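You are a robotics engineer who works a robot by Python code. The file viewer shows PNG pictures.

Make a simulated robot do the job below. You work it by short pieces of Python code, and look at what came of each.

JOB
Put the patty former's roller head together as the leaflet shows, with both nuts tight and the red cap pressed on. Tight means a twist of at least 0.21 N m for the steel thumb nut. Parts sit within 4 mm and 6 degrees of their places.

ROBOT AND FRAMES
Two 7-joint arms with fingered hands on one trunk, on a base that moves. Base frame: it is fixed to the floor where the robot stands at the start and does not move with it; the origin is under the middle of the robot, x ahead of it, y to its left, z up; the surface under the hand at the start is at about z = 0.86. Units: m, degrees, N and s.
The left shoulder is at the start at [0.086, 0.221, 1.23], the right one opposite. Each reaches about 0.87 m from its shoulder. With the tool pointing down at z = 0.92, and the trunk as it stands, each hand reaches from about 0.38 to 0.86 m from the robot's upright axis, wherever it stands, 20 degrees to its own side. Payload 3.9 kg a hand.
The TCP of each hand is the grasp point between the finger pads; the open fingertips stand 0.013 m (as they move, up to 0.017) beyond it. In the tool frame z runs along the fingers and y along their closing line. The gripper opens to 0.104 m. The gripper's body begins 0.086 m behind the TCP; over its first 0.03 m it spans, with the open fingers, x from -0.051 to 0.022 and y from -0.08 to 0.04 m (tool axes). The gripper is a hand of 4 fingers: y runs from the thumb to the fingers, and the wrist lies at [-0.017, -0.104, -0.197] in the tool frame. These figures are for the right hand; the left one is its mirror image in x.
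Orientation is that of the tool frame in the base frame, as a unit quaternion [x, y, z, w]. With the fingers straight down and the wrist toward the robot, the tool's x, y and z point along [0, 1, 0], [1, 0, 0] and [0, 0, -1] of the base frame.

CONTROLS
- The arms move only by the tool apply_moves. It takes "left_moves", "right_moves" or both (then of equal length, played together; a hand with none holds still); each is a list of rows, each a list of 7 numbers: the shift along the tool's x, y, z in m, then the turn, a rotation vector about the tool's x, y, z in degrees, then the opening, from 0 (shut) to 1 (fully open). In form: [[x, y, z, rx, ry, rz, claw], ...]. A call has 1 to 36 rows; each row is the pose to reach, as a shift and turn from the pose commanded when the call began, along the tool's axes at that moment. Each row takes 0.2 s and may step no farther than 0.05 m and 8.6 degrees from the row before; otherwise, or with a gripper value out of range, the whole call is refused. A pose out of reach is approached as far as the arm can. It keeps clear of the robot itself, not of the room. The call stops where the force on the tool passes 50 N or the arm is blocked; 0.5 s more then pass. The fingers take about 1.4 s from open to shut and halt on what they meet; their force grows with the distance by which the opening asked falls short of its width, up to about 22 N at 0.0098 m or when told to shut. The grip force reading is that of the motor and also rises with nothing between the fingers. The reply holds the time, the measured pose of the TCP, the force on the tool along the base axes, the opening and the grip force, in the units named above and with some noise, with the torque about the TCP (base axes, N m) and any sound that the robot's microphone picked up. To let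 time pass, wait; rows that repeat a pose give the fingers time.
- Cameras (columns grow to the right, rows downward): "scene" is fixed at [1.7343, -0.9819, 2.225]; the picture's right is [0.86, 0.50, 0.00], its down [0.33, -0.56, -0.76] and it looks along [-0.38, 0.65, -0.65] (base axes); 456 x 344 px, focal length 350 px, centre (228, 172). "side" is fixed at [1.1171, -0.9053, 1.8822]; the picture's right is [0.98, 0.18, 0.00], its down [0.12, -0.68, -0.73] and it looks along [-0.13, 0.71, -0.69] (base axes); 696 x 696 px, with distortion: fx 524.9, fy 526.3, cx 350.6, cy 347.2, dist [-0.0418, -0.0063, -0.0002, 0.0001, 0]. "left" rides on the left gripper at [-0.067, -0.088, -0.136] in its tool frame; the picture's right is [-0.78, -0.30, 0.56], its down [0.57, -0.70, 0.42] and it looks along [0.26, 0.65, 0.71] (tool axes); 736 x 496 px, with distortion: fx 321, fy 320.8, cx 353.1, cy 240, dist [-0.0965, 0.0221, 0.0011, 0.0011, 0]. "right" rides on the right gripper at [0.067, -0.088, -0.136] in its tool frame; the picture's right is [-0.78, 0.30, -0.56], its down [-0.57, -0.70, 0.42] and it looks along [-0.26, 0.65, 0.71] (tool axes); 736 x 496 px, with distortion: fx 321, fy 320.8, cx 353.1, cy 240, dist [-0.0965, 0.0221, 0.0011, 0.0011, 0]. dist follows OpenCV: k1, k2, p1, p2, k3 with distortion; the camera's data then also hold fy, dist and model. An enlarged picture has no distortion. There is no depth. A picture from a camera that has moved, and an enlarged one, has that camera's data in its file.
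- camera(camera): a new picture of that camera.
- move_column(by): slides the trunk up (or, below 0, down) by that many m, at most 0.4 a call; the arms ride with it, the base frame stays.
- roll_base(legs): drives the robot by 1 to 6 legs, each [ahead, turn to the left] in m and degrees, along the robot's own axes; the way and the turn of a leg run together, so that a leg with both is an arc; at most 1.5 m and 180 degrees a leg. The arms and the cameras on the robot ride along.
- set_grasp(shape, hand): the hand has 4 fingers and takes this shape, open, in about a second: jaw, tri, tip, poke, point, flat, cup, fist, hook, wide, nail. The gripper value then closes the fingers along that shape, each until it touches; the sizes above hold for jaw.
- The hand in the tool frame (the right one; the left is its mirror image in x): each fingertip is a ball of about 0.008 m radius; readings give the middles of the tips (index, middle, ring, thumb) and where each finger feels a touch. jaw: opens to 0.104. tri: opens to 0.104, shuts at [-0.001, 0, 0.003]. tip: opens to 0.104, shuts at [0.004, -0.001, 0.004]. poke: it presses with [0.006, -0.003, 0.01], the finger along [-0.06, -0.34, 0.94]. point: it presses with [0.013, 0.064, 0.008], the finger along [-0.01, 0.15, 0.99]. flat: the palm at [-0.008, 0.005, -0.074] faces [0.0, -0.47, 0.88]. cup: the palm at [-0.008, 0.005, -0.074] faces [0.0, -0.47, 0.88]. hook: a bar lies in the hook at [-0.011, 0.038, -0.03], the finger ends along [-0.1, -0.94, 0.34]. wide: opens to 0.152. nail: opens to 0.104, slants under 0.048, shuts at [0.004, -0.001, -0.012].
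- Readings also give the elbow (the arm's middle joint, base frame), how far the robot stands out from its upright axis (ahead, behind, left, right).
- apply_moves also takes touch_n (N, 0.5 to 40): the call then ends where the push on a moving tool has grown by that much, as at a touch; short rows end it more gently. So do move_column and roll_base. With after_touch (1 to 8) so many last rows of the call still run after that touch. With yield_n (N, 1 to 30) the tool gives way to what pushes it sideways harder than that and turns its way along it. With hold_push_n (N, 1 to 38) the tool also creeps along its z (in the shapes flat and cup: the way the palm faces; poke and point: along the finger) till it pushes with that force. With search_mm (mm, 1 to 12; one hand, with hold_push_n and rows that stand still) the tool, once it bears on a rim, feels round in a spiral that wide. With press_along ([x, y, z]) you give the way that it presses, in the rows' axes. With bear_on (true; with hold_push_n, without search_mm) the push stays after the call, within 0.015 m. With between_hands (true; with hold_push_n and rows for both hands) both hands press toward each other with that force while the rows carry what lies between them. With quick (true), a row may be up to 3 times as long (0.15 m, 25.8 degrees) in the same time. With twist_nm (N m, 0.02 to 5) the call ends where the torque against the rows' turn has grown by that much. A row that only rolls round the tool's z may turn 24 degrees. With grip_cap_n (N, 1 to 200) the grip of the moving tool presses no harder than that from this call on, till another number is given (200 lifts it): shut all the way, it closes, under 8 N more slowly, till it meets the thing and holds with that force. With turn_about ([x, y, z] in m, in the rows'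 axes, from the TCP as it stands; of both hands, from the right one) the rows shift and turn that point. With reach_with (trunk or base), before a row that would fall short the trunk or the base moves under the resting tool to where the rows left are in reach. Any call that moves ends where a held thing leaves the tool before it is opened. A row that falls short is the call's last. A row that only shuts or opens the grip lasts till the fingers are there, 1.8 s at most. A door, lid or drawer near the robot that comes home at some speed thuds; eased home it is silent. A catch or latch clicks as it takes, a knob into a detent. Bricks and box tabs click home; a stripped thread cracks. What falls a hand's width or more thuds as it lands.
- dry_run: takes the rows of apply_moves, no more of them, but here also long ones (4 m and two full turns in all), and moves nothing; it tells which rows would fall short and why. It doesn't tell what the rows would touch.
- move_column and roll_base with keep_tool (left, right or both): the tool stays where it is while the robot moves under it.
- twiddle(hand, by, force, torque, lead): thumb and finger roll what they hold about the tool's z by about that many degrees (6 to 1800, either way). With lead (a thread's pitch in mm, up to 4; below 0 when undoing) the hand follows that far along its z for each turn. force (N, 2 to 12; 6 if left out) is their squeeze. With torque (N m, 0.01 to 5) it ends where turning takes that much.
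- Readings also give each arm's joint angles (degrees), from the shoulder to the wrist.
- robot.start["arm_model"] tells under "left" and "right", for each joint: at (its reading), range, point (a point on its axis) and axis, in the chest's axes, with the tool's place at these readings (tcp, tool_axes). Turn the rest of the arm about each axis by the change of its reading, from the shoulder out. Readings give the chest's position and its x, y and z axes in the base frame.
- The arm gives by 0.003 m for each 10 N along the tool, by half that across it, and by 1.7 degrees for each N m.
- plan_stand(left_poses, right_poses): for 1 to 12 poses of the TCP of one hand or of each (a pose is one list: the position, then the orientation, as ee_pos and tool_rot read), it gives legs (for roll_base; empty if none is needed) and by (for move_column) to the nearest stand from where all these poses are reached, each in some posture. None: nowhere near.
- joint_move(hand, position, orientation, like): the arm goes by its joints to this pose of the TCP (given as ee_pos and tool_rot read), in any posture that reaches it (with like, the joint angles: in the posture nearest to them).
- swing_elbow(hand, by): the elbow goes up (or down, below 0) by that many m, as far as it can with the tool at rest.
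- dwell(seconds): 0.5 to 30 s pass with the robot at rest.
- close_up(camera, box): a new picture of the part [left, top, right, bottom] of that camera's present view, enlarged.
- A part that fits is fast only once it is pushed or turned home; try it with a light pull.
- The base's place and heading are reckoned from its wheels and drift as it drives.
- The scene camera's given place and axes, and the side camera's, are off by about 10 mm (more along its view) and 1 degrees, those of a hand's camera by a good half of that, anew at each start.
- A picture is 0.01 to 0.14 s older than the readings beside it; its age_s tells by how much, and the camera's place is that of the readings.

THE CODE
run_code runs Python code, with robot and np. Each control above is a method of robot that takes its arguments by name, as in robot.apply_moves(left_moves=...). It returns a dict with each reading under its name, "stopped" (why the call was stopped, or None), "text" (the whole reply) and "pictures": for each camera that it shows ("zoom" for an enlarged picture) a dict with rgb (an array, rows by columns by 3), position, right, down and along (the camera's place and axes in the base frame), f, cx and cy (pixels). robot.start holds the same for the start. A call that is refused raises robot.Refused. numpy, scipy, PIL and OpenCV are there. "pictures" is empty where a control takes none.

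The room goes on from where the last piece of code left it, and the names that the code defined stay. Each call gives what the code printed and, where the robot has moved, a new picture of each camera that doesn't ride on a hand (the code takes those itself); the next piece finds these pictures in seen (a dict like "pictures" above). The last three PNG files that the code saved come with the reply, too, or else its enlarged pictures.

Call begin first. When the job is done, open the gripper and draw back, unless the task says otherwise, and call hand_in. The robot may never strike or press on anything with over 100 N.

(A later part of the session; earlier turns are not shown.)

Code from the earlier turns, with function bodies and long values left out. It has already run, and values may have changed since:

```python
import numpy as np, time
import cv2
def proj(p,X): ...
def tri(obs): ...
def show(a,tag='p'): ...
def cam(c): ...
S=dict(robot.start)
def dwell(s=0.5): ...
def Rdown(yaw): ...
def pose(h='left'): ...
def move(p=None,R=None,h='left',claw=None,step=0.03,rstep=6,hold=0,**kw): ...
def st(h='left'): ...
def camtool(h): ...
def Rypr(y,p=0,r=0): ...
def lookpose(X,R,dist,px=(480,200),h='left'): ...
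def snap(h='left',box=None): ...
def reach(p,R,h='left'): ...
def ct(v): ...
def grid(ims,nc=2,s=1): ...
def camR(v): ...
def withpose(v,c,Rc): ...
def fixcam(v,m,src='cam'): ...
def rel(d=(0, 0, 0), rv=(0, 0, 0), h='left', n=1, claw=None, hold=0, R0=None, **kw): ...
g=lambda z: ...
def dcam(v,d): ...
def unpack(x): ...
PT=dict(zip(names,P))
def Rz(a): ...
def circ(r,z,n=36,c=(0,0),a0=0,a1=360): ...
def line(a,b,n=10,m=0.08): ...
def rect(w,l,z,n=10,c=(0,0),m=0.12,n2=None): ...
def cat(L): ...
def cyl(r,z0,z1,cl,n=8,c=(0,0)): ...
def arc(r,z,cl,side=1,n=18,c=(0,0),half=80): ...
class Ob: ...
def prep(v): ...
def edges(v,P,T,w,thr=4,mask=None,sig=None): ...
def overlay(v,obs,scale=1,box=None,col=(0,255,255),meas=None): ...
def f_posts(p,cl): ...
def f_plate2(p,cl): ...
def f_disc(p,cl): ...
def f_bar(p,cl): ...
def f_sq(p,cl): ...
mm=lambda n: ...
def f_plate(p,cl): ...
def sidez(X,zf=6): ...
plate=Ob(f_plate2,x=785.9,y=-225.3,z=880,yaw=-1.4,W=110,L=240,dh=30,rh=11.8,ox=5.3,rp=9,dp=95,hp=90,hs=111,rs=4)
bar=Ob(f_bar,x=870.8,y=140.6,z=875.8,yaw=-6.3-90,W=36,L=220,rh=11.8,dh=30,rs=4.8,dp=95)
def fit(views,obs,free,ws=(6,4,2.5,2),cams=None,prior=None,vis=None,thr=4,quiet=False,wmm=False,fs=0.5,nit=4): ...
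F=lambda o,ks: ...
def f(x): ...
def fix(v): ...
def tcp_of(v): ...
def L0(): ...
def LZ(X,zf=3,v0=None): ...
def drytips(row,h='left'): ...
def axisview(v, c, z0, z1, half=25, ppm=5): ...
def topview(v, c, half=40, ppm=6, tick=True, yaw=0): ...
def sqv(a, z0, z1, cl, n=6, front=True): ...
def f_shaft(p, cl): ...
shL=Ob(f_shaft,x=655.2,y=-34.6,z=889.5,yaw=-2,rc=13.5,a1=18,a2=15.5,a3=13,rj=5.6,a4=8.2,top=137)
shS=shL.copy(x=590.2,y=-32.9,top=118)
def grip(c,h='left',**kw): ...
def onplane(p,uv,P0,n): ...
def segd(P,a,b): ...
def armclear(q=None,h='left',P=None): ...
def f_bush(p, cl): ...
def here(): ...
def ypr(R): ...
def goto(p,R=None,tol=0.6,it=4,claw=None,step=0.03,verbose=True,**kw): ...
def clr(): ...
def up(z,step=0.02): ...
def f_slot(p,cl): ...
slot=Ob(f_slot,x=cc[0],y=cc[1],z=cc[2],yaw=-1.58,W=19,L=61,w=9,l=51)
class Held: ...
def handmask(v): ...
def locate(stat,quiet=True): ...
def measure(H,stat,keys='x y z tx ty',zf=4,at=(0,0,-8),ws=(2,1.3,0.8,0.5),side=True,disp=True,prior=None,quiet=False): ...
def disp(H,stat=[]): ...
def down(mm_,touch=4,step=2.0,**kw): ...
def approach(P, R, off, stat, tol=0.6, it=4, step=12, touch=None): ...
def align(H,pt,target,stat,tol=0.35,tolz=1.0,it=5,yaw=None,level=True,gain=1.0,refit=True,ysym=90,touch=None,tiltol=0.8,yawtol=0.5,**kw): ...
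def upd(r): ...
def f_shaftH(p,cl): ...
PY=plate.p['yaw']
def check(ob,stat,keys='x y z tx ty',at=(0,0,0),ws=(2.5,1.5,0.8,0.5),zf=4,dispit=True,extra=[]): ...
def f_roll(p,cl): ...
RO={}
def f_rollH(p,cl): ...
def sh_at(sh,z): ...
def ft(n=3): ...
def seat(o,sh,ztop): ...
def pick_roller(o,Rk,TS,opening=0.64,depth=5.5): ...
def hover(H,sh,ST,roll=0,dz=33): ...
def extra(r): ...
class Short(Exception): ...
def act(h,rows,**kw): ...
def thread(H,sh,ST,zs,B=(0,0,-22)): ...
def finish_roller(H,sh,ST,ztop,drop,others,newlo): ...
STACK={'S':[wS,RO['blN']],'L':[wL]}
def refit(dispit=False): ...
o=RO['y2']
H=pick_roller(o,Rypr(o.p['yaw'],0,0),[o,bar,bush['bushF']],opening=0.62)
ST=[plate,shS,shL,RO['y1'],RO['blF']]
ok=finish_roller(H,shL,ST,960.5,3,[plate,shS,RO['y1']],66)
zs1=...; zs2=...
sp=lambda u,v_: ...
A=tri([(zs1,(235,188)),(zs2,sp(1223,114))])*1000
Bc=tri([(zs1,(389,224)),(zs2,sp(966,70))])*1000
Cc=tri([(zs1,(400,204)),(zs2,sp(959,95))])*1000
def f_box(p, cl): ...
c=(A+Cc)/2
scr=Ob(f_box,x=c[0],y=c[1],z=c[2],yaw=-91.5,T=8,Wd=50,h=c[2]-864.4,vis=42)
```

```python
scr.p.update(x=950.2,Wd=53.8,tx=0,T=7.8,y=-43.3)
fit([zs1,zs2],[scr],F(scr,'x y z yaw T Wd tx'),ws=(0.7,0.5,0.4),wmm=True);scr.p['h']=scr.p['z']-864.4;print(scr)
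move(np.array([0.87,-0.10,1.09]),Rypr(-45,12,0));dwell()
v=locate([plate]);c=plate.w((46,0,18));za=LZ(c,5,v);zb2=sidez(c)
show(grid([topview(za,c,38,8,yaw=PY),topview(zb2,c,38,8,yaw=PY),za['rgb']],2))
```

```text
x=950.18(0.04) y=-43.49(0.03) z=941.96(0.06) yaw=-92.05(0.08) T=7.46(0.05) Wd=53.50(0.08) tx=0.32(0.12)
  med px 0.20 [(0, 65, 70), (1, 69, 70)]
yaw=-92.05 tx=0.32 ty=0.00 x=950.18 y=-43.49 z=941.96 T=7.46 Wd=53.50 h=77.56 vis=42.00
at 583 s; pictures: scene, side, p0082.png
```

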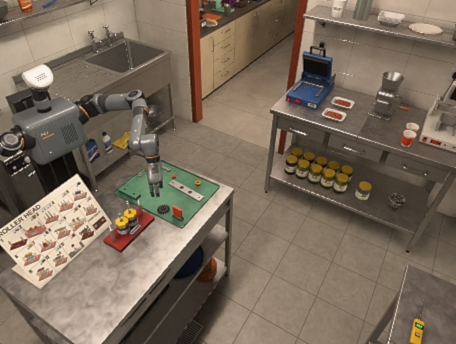

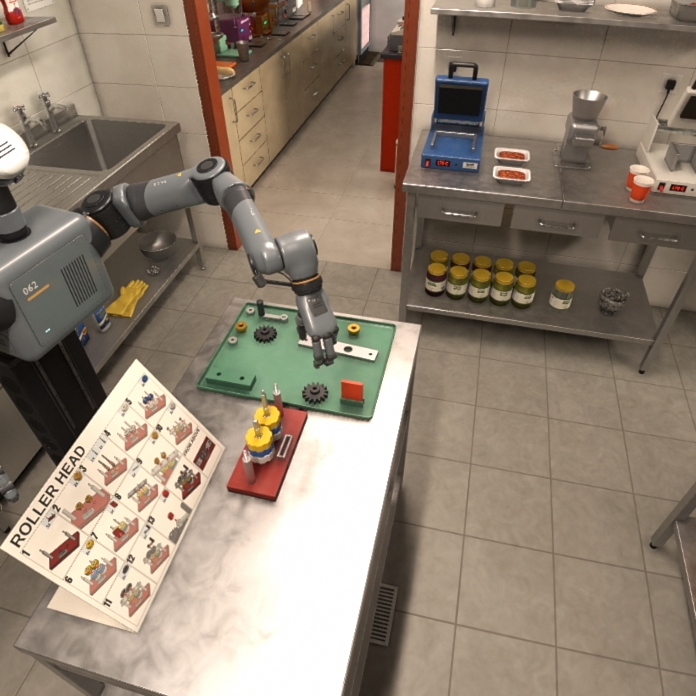

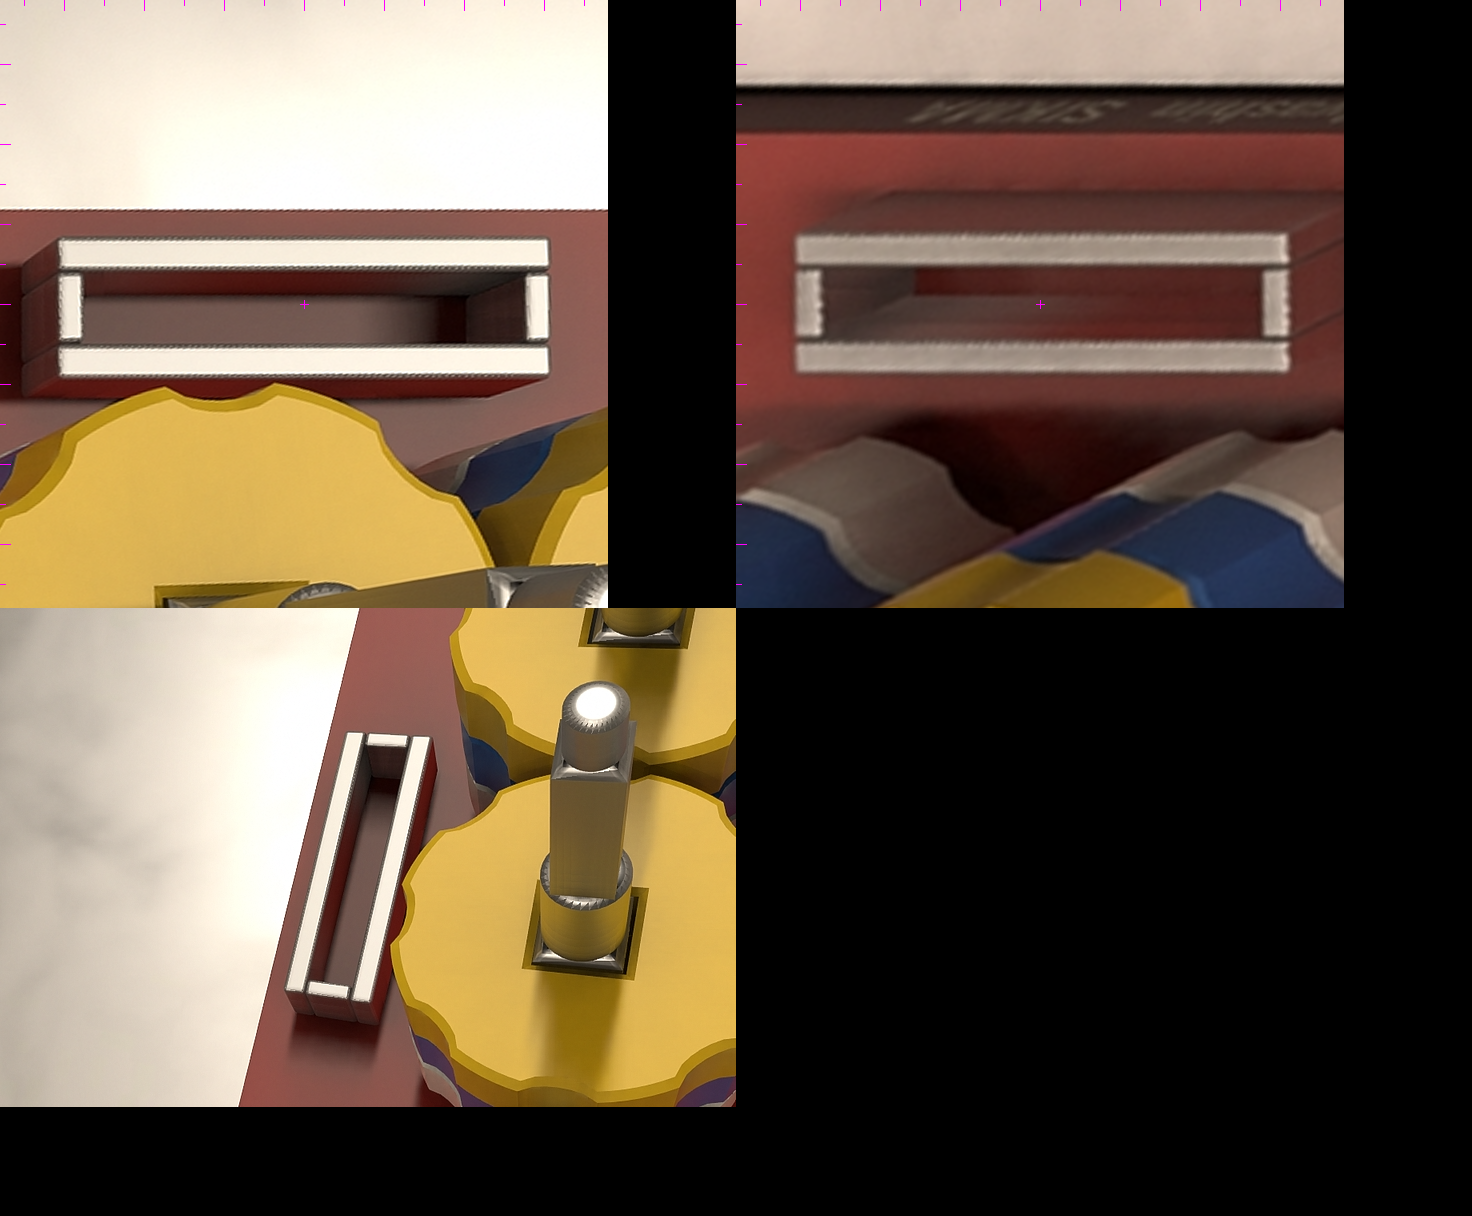

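```python
slot.p.update(x=plate.w((46,0,0))[0],y=plate.w((46,0,0))[1],z=900.1,W=17.1,L=61.2,w=9.4,l=55.4)
Rk=Rypr(scr.p['yaw'],0,13)
move(np.array([0.92,-0.04,1.03]),Rypr(-70,0,10));grip(0.3)
move(scr.w((0,0,35))/1000,Rk);dwell()
g1c=PT['g1']*1000
TS=[scr,bar,plate]
approach(scr.w((0,0,12)),Rk,(1.2,-0.7,3.6),TS,tol=1.2,it=2)
t,Rt=approach(scr.w((0,0,-7.5)),Rk,(1.2,-0.7,3.6),TS,tol=0.6,touch=3.5,step=6);st()
H=Held(scr,t,Rt);print(H.d)
grip(0.0,grip_cap_n=9);dwell();print(S['left_gripper_width'],S['left_grasp_force'],S.get('left_touch'))
rel((0,0,0.012),n=3);dwell();print(S['left_mean force']);rel((0,0,0.015),n=3);dwell()
scr.p['vis']=76
kwB=dict(keys='x y z tx ty yaw',at=(0,0,-40),zf=2.6)
measure(H,[bar,plate],**kwB);print(H.d)
```

```text
approach err [0.29 1.13 0.01] [-92.1  -0.   13.3] F [-0.04, 0.22, 0.35] n 1
approach err [-0.36  0.28  0.27] [-92.1   0.1  12.8] F [0.06, 0.1, -0.22] n 4
left p [ 0.9497 -0.0463  0.9377] ypr [-92.06   0.11  12.74] F [0.0, -0.6, -1.2] T [0.01, 0.0, 0.02] w 0.0322 g 0.1 q [74.9, 35.8, -65.5, 38.2, 114.7, -61.8, -78.9]
[ 2.568  -0.9386 -4.0652]
0.003 8.8 [[-0.0061, 0.002, 0.0049], [0.0118, 0.0022, 0.0039], None, [-0.0007, -0.0062, 0.0031]]
[0.04, -0.22, -0.24]
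x=948.78(0.06) y=-43.16(0.07) z=969.08(0.07) tx=1.64(0.07) ty=-0.10(0.08) yaw=-90.71(0.11)
  med px 0.20 [(0, 45, 83), (1, 54, 83)]
[ 2.5855 -1.5737 -3.8674]
at 600 s; pictures: scene, side, p0083.png
```

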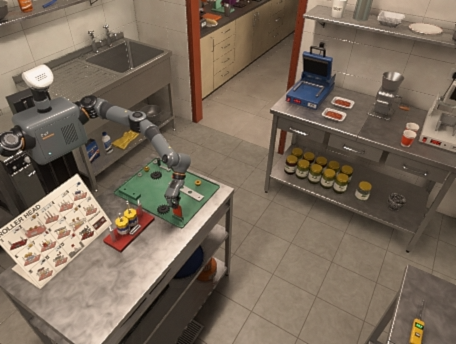

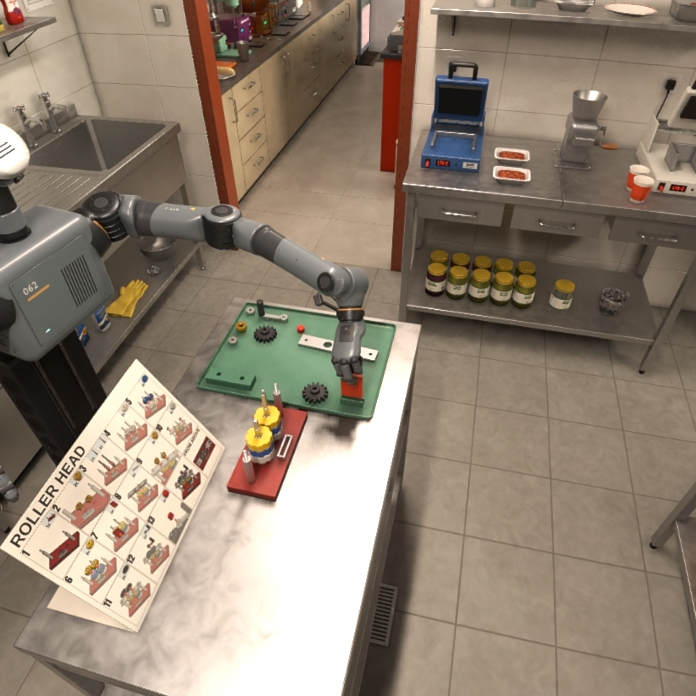

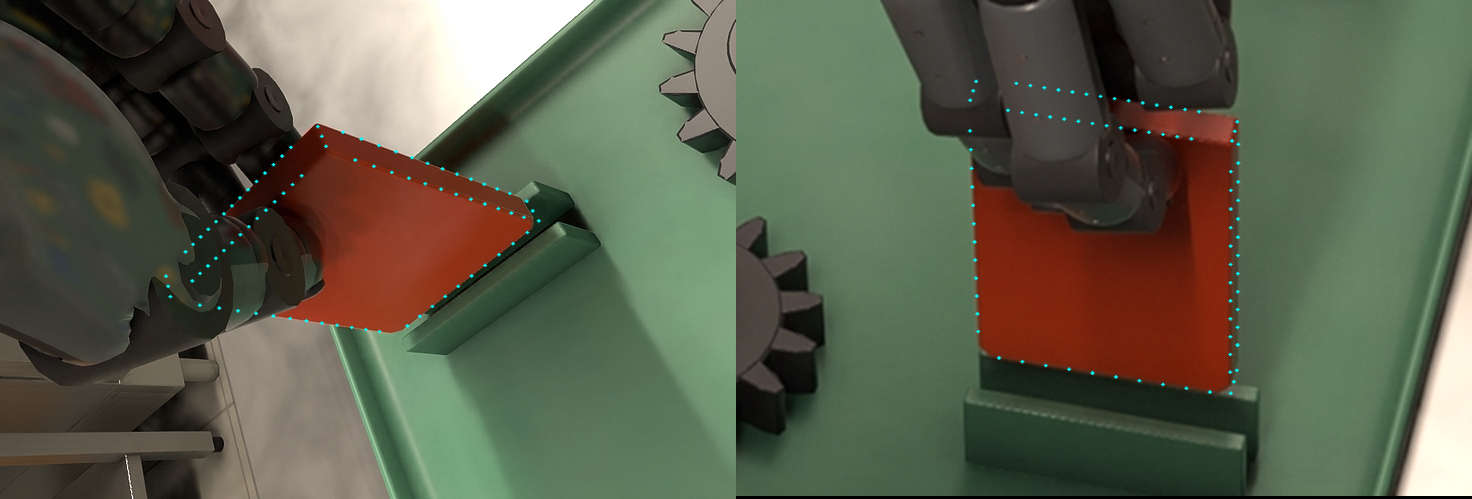

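```python
move(np.array([0.93,-0.05,1.0]),step=0.02)
Rp=Rypr(PY-1.3,0,13)
move(np.array([0.88,-0.12,1.06]),Rypr(-45,0,13),step=0.02)
move(np.array([0.87,-0.229,1.07]),Rp,step=0.02)
move(np.array([0.8335,-0.229,1.05]),Rp,step=0.02);dwell();st()
ST=[plate,shS,shL,RO['y1'],RO['y2']]
t,Rt=measure(H,ST,**kwB);print(H.d)
def planeview(v,o_,e1,e2,r1,r2,ppm=4):
    a=np.arange(r1[0],r1[1],1/ppm);b=np.arange(r2[0],r2[1],1/ppm);A_,B_=np.meshgrid(a,b)
    P=(o_+A_.reshape(-1,1)*e1+B_.reshape(-1,1)*e2)/1000;q=proj(v,P).reshape(*A_.shape,2).astype(np.float32)
    im=cv2.remap(v['rgb'],q[...,0],q[...,1],cv2.INTER_CUBIC)
    for u in range(int(r1[0]),int(r1[1]),20): x=int((u-r1[0])*ppm);cv2.line(im,(x,0),(x,im.shape[0]),(255,0,255),1);cv2.putText(im,str(u),(x+2,12),0,0.4,(255,255,0),1)
    for u in range(int(r2[0]),int(r2[1]),20): y=int((u-r2[0])*ppm);cv2.line(im,(0,y),(im.shape[1],y),(255,0,255),1);cv2.putText(im,str(u),(2,y+12),0,0.4,(255,255,0),1)
    return im
zz=sidez(t+[-30,0,40],6);show(planeview(zz,t,Rt[:,1],Rt[:,2],(-120,60),(-140,40),4))
```

```text
left p [ 0.8338 -0.2296  1.0502] ypr [-2.93  0.09 13.08] F [-0.2, 0.0, -0.9] T [0.0, 0.01, 0.01] w 0.0015 g 8.9 q [101.5, 28.2, -96.3, 79.3, 68.6, -77.0, 81.3]
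x=832.08(0.05) y=-226.52(0.07) z=1053.94(0.06) tx=0.51(0.10) ty=1.09(0.05) yaw=-2.32(0.09)
  med px 0.39 [(0, 42, 83), (1, 57, 83)]
[ 2.6394 -1.4363 -3.4684]
at 606 s; pictures: scene, side, p0084.png, p0085.png
```

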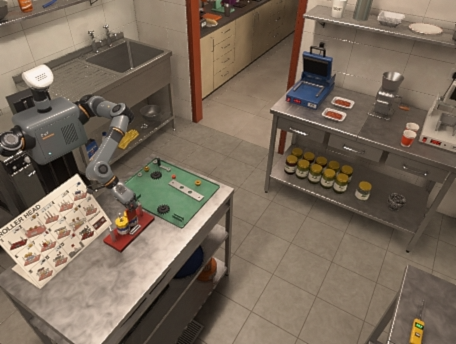

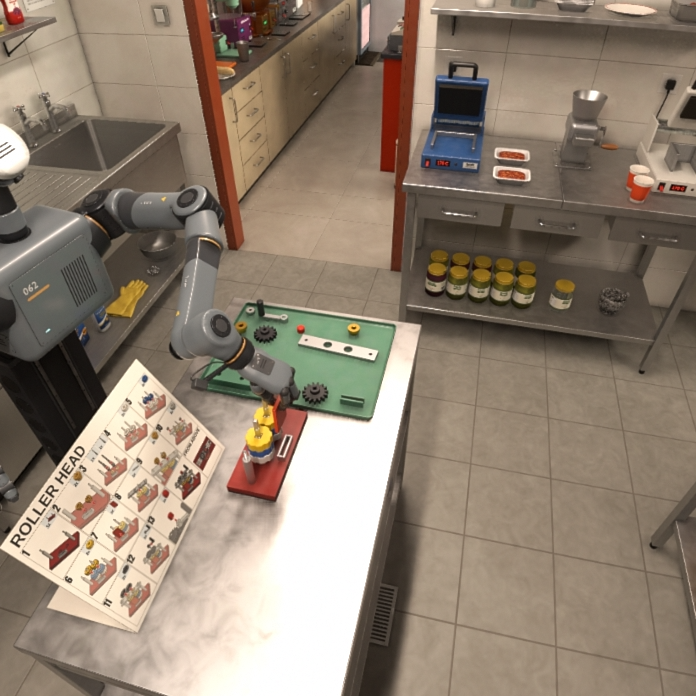

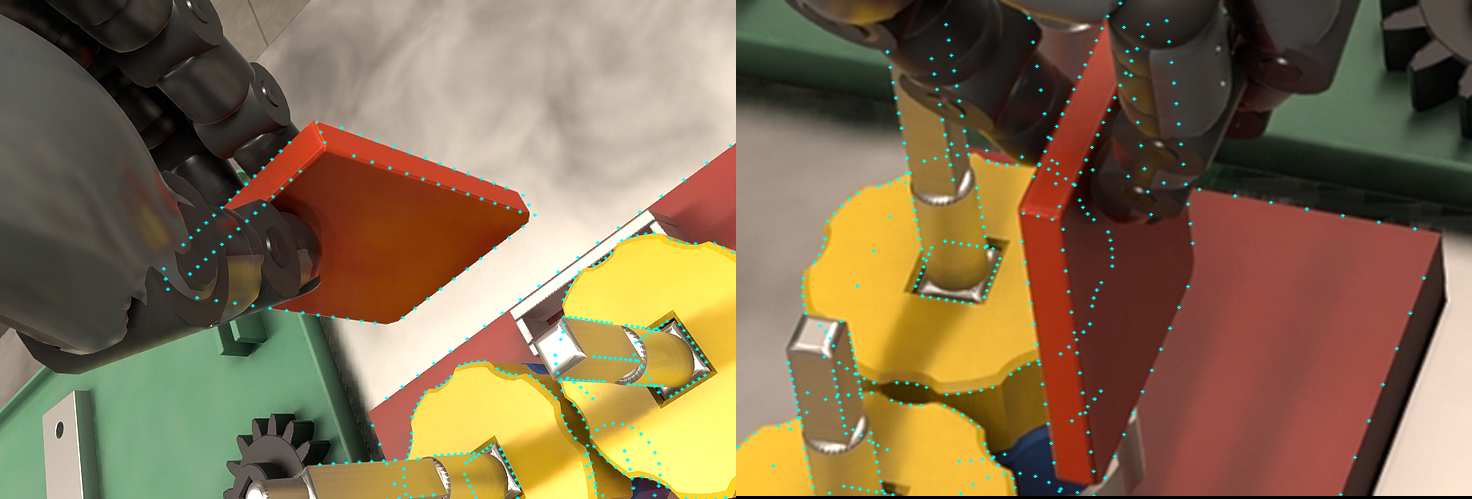

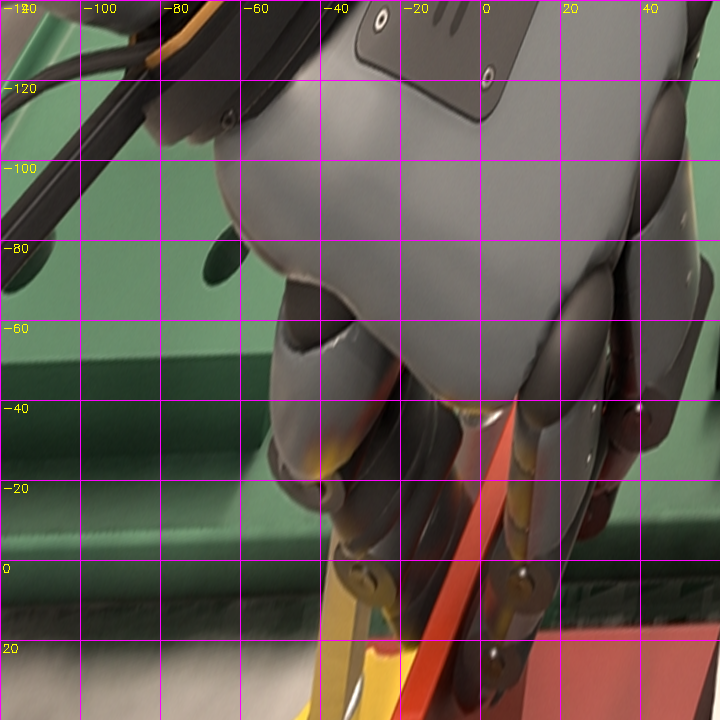

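```python
tS=slot.w((0,0,0));BS=(0,0,-77.6)
e=align(H,BS,tS+[0,0,25],ST,tol=1.5,tolz=3,it=1,yaw=PY,ysym=180,touch=3,tiltol=0.5,**kwB)
if e is not None: e=align(H,BS,tS+[0,0,8],ST,tol=1.0,tolz=2,it=1,yaw=PY,ysym=180,touch=3,tiltol=0.7,**kwB)
if e is not None: e=align(H,BS,tS+[0,0,2],ST,tol=0.35,tolz=0.9,it=6,yaw=PY,ysym=180,gain=0.8,tiltol=1.0,yawtol=0.6,**kwB)
disp(H,[slot]);st()
```

```text
0 err [  1.46  -1.04 -51.27] rot [-0.25 -1.09  1.  ] F [0.39, 0.12, 0.22]
  1 err [-2.29  0.21 -0.14] rot [-0.06  0.12  0.  ] F [0.13, 0.15, -0.32]
  0 err [ -2.25   0.3  -17.13] rot [0.   0.1  0.01] F [0.13, 0.15, -0.32]
  1 err [ 0.2  -0.17  0.57] rot [ 0.08  0.07 -0.3 ] F [0.1, -0.02, -0.52]
  0 err [ 0.23 -0.15 -5.4 ] rot [ 0.11  0.05 -0.3 ] F [0.1, -0.02, -0.52]
  1 err [ 0.32  0.19 -1.16] rot [ 0.03 -0.44 -0.44] F [0.45, -0.06, 0.07]
  2 err [0.21 0.37 0.17] rot [-0.01 -0.42 -0.52] F [-0.15, -0.53, -0.06]
  3 err [-0.4  -0.71 -0.5 ] rot [ 0.05 -0.46 -0.37] F [0.47, 0.48, -0.48]
  4 err [ 0.35  0.02 -0.11] rot [ 0.07 -0.47 -0.4 ] F [0.2, 0.22, -0.31]
  5 err [ 0.3  -0.05 -0.15] rot [ 0.08 -0.48 -0.41] F [-0.41, 0.11, -0.66]
left p [ 0.8342 -0.2291  0.9757] ypr [-1.91 -1.09 12.68] F [-0.3, 0.0, 0.1] T [-0.02, -0.03, -0.01] w 0.0017 g 8.9 q [96.5, 24.8, -101.0, 77.9, 63.1, -72.9, 87.8]
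at 616 s; pictures: scene, side, p0086.png
```

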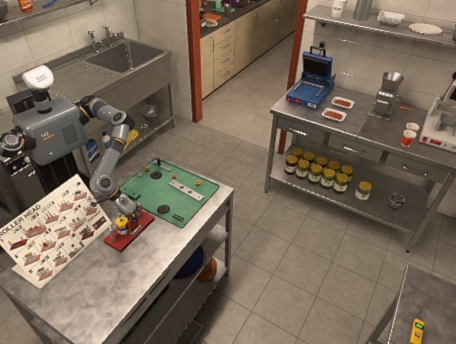

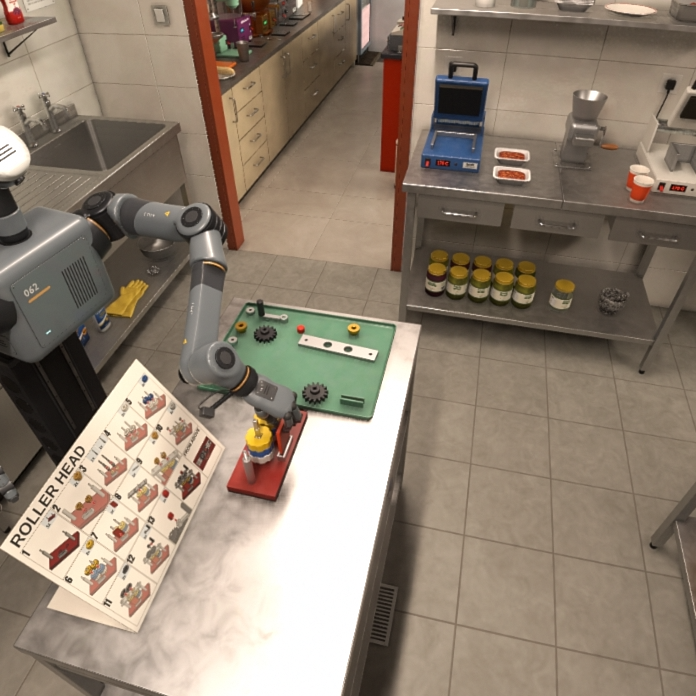

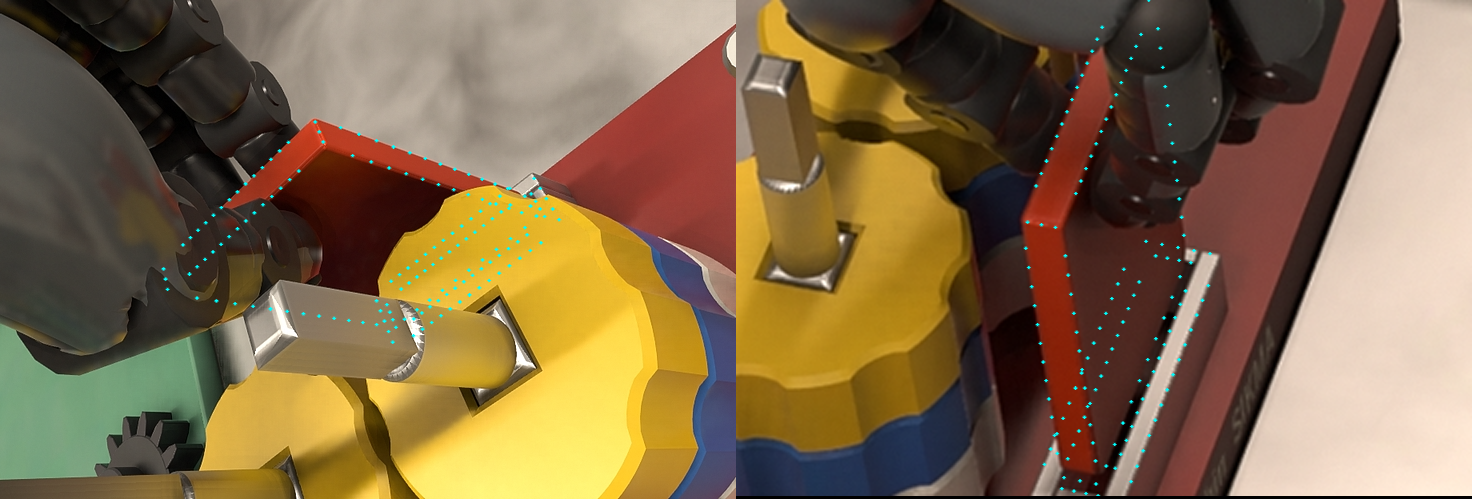

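```python
r=rel((0.0003,0,-0.009),n=6,touch_n=2.8);dwell()
measure(H,ST,quiet=True,disp=False,**kwB);print(scr.w(BS)-tS,scr,ft(2))
show(grid([H.vs[0]['rgb'],cv2.resize(sidez(tS+[0,0,10])['rgb'][224:472,164:532],None,fx=2,fy=2)],2))
```

```text
STOPPED: stopped in row 4 (left hand): the force on the tool changed by as much as was asked; the commanded pose now li
[-1.1041 -0.2262 -0.3998] yaw=-1.39 tx=-0.10 ty=1.08 x=832.42 y=-226.90 z=977.29 T=7.46 Wd=53.50 h=77.56 vis=76.00 [0.24  0.665 1.34  0.005 0.01  0.01 ]
at 619 s; pictures: scene, side, p0087.png
```

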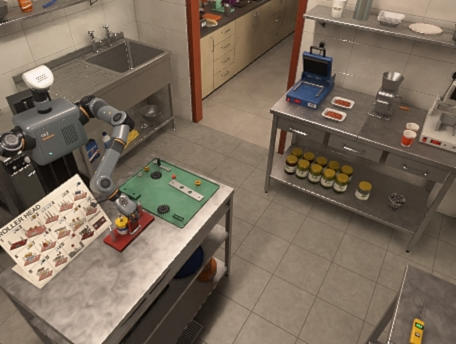

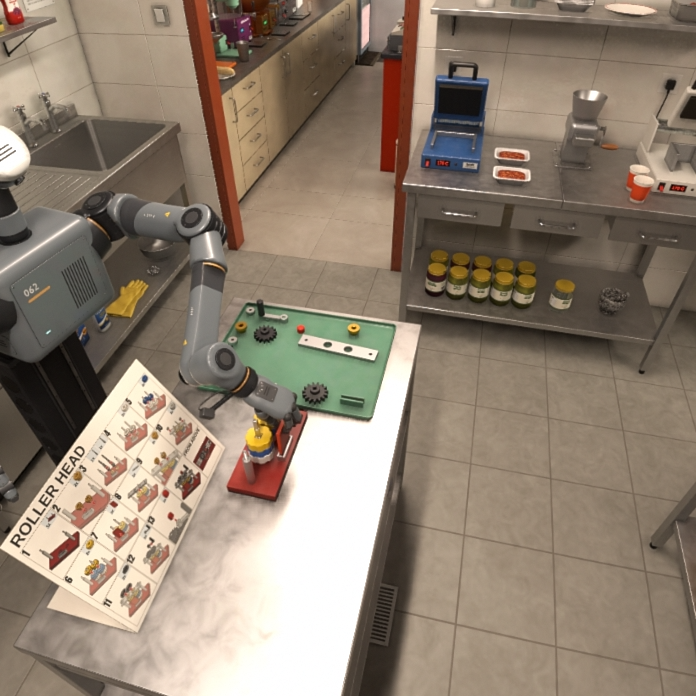

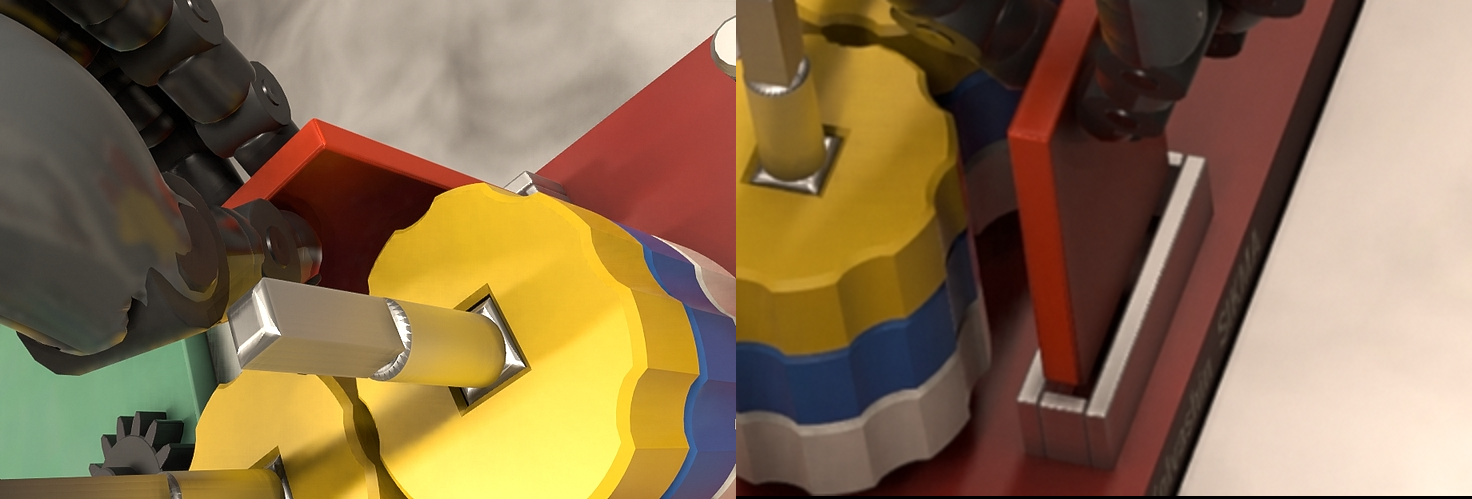

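```python
rel((0,0,0.0015));dwell()
e=align(H,BS,tS+[0.1,0,0.9],ST,tol=0.35,tolz=0.6,it=6,yaw=PY,ysym=180,gain=0.8,tiltol=1.5,yawtol=0.6,**kwB)
for k in range(4):
    rel((0,0,-0.002));dwell();measure(H,ST,quiet=True,disp=False,**kwB);print(scr.w(BS)-tS,round(scr.p['ty'],2),S['left_mean force'])
    if S['left_mean force'][2]>1.3: break
show(grid([H.vs[0]['rgb'],cv2.resize(sidez(tS+[0,0,10])['rgb'][224:472,164:532],None,fx=2,fy=2)],2))
```

```text
0 err [1.5  0.94 0.74] rot [-0.01 -0.66 -0.4 ] F [-0.05, -0.2, -0.4]
  1 err [-1.3   0.12 -0.27] rot [-0.21  0.09  0.56] F [0.29, -0.17, -0.79]
  2 err [-0.86 -1.21  0.21] rot [-1.17  0.15  2.31] F [-0.02, -0.08, -0.66]
  3 err [-1.51 -1.6  -0.48] rot [-1.52  0.55  0.18] F [-0.15, 0.11, -0.34]
  4 err [ 0.06  0.13 -0.83] rot [ 0.04  0.53 -0.8 ] F [-0.53, 0.06, -0.14]
  5 err [ 0.78 -0.03 -0.25] rot [ 0.2  -0.01 -0.73] F [-0.36, -0.12, -0.42]
  6 err [2.63 1.62 0.36] rot [ 1.29 -1.55 -0.28] F [-0.27, 0.26, 0.03]
[-2.6933 -1.4757  0.2644] 1.8 [0.24, -0.44, 2.55]
at 627 s; pictures: scene, side, p0088.png
```

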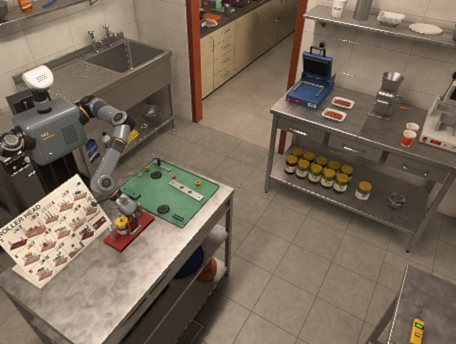

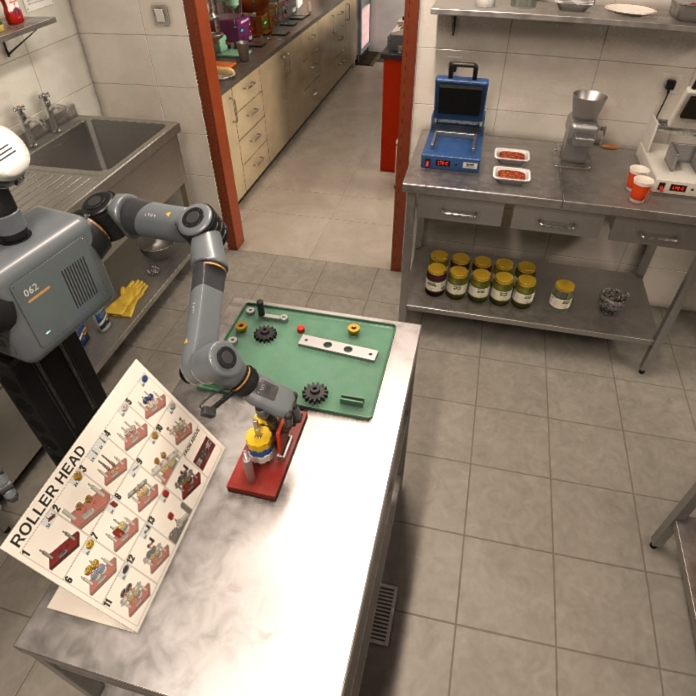

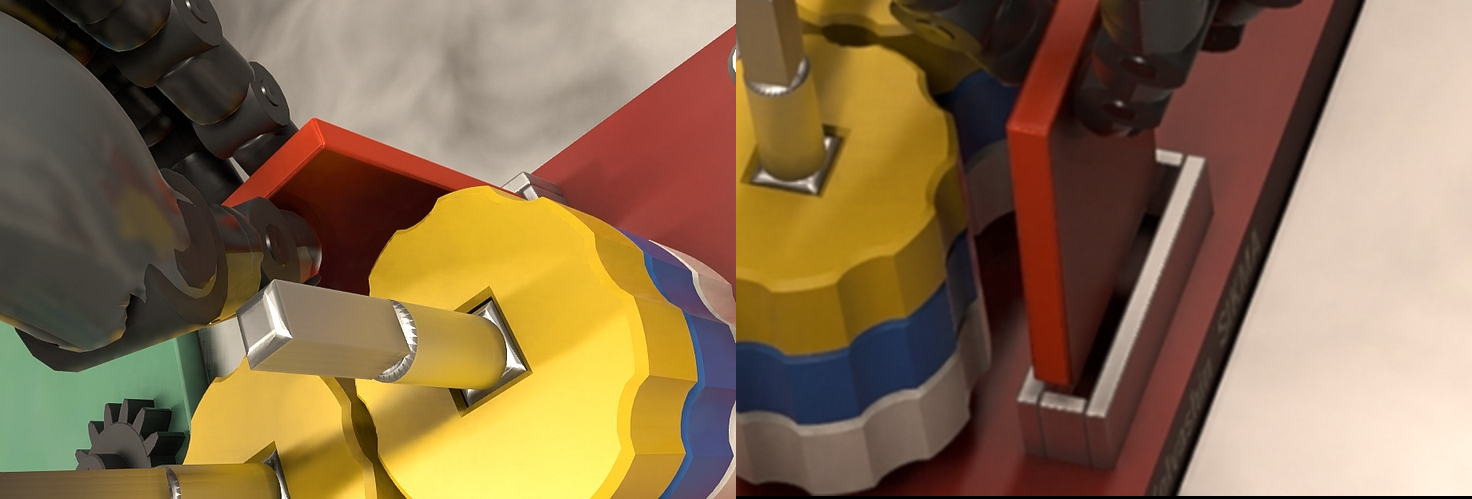

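```python
rel((0,0,0.0022));dwell()
e=align(H,BS,tS+[0.0,0,1.0],ST,tol=0.4,tolz=0.7,it=7,yaw=PY,ysym=180,gain=0.8,tiltol=3,yawtol=1.2,**kwB)
if np.linalg.norm(e[:2])<0.55:
  for k in range(4):
    rel((0,0,-0.002));dwell();measure(H,ST,quiet=True,disp=False,**kwB);print(scr.w(BS)-tS,round(scr.p['ty'],2),S['left_mean force'])
    if S['left_mean force'][2]>1.0: break
show(grid([H.vs[0]['rgb'],cv2.resize(sidez(tS+[0,0,10])['rgb'][224:472,164:532],None,fx=2,fy=2)],2))
```

```text
0 err [ 2.4   1.44 -0.64] rot [ 1.49 -1.66 -1.09] F [0.11, 0.17, -0.03]
  1 err [ 1.16 -0.15 -0.37] rot [ 1.39 -1.91 -0.98] F [0.04, -0.11, -0.3]
  2 err [0.34 0.74 0.37] rot [ 1.55 -1.9  -0.75] F [0.02, 0.11, -0.2]
  3 err [0.28 0.6  0.23] rot [ 1.47 -1.91 -0.84] F [0.37, 0.28, -0.32]
  4 err [-1.38 -0.1   0.59] rot [ 1.13 -1.43 -0.25] F [0.05, -0.09, 0.09]
  5 err [-1.45 -0.24  0.61] rot [ 1.09 -0.45 -0.04] F [0.04, 0.09, 0.01]
  6 err [ 1.54 -0.07  0.36] rot [ 1.5  -1.69 -0.85] F [-0.41, -0.21, -0.74]
  7 err [ 0.36 -0.47 -0.16] rot [ 1.11 -1.72 -1.18] F [-0.11, -0.09, -0.55]
at 635 s; pictures: scene, side, p0089.png
```

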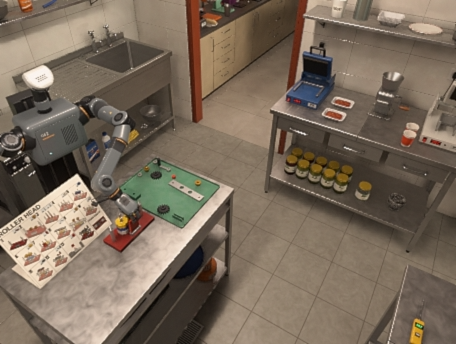

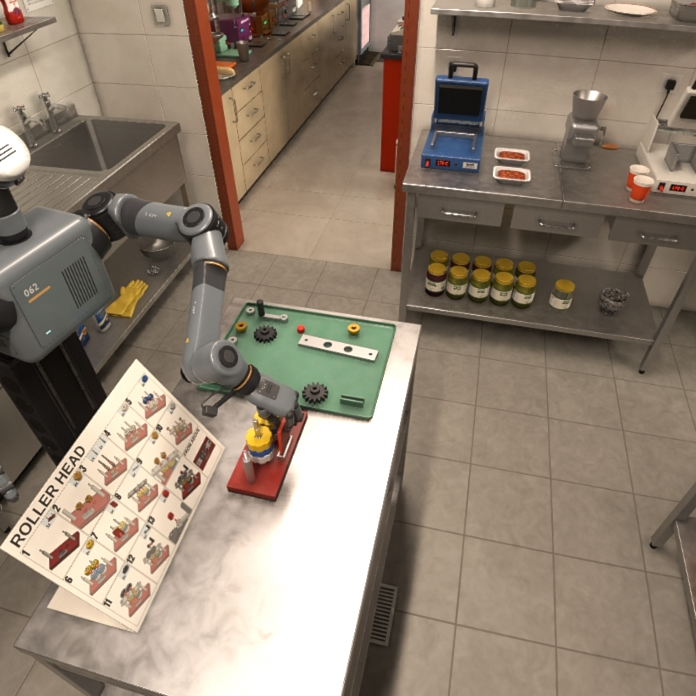

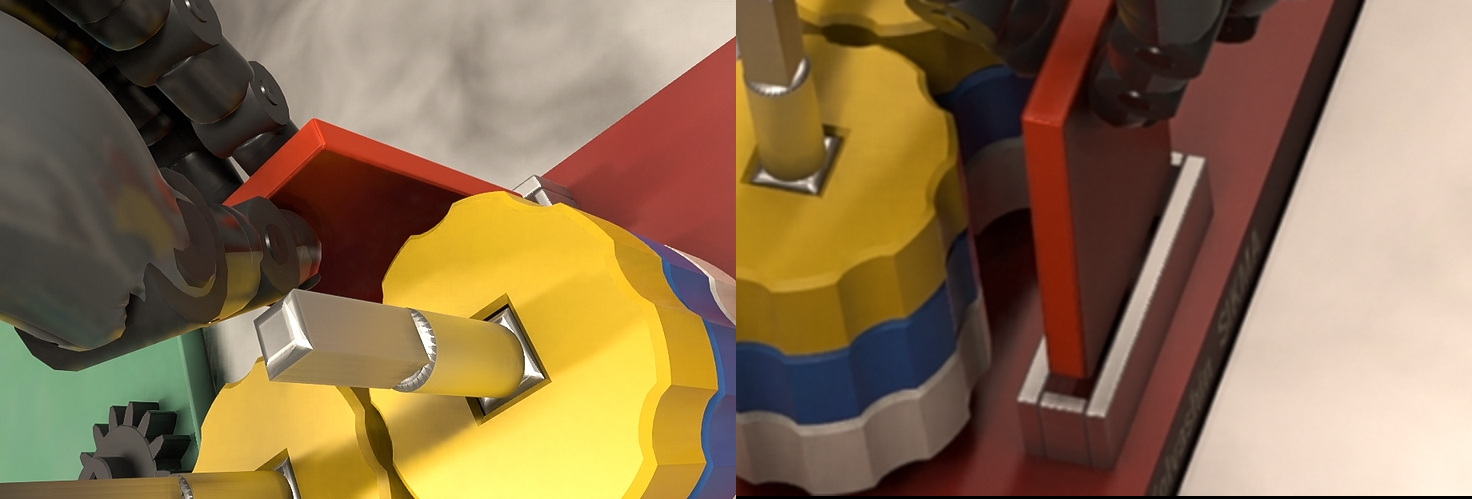

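```python
for k in range(4):
    rel((0.0003 if k==0 else 0,0,-0.002));dwell();measure(H,ST,quiet=True,disp=False,**kwB);print(scr.w(BS)-tS,round(scr.p['ty'],2),S['left_mean force'],ypr(pose()[1]).round(2),S['left_joint angles'])
    if S['left_mean force'][2]>1.0: break
show(grid([H.vs[0]['rgb'],cv2.resize(sidez(tS+[0,0,10])['rgb'][224:472,164:532],None,fx=2,fy=2)],2))
```

```text
[ 0.4851  0.1605 -2.0547] 1.51 [0.06, 0.01, -0.83] [-0.64 -0.67 11.45] [95.3, 25.2, -100.1, 77.4, 62.6, -72.8, 88.4]
[-0.173   0.4351 -4.2877] 2.13 [0.47, 0.12, -0.24] [-0.64 -0.67 11.45] [95.1, 25.2, -100.2, 77.4, 62.4, -72.6, 88.6]
[-0.6443  0.2603 -6.0331] 2.13 [-0.1, -0.5, -0.47] [-0.71 -0.58 11.52] [94.9, 25.2, -100.2, 77.5, 62.2, -72.5, 88.7]
[-1.0515  1.0008 -7.1724] 2.18 [0.26, -0.15, -0.11] [-0.81 -0.73 11.37] [94.8, 25.3, -100.3, 77.7, 62.0, -72.5, 88.9]
at 639 s; pictures: scene, side, p0090.png
```

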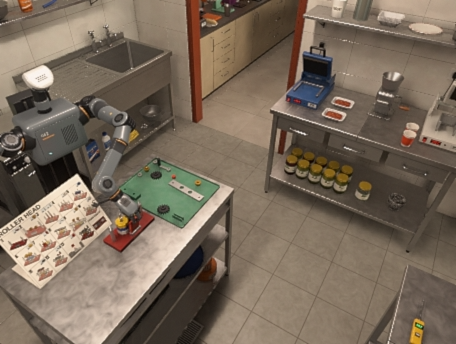

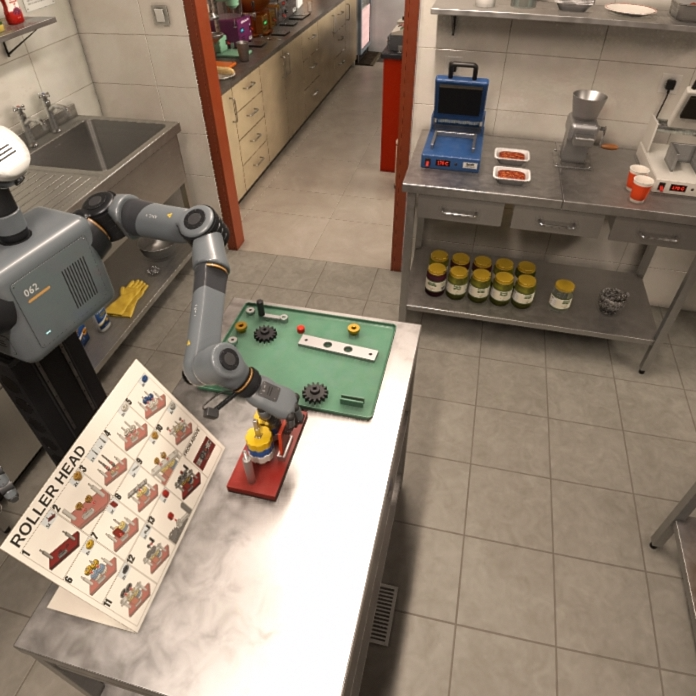

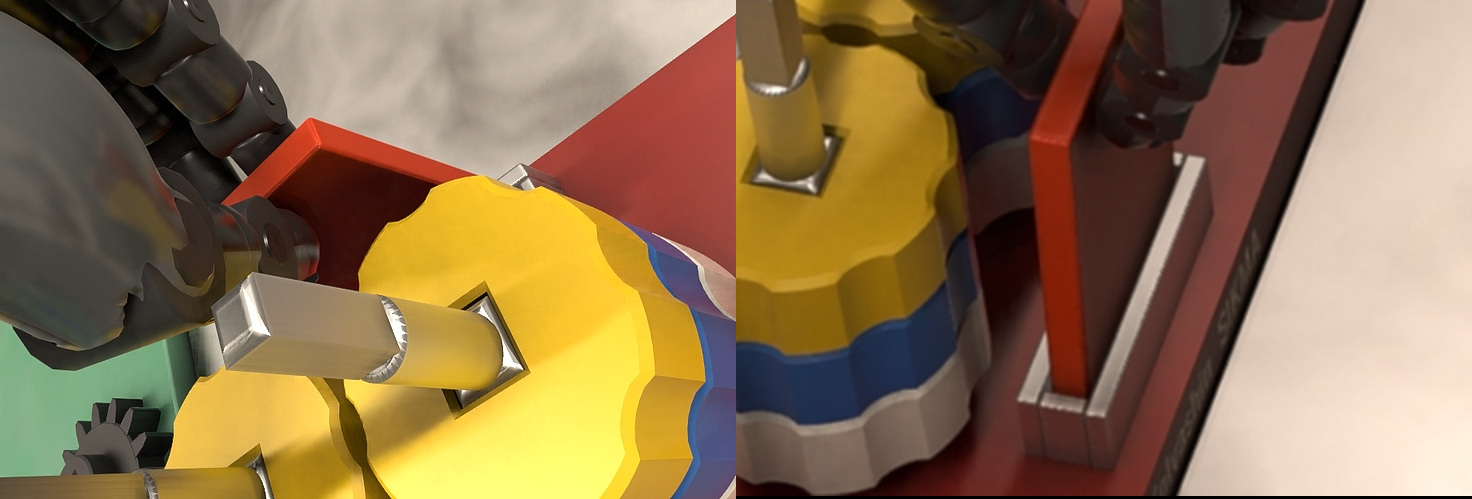

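```python
rel((-0.002,0.001,-0.003),n=2);dwell();print(S['left_mean force'])
grip(0.13);dwell();rel((0,0,0.02),n=3);rel((0.01,0,0.08),n=6);dwell()
scr.p.update(x=tS[0],y=tS[1],z=960.2,tx=0,ty=0,yaw=PY,vis=55)
check(scr,ST,'x y z tx ty yaw',at=(0,0,-30),zf=3);print(scr.w(BS)-plate.w((46,0,0)))
```

```text
[0.21, -0.5, 0.17]
x=832.06(0.03) y=-227.14(0.07) z=959.54(0.09) tx=-0.32(0.15) ty=-0.10(0.09) yaw=-1.63(0.08)
  med px 0.27 [(0, 60, 70), (1, 68, 70)]
[ 0.1338 -0.7713 -0.4691]
at 645 s; pictures: scene, side, p0091.png
```

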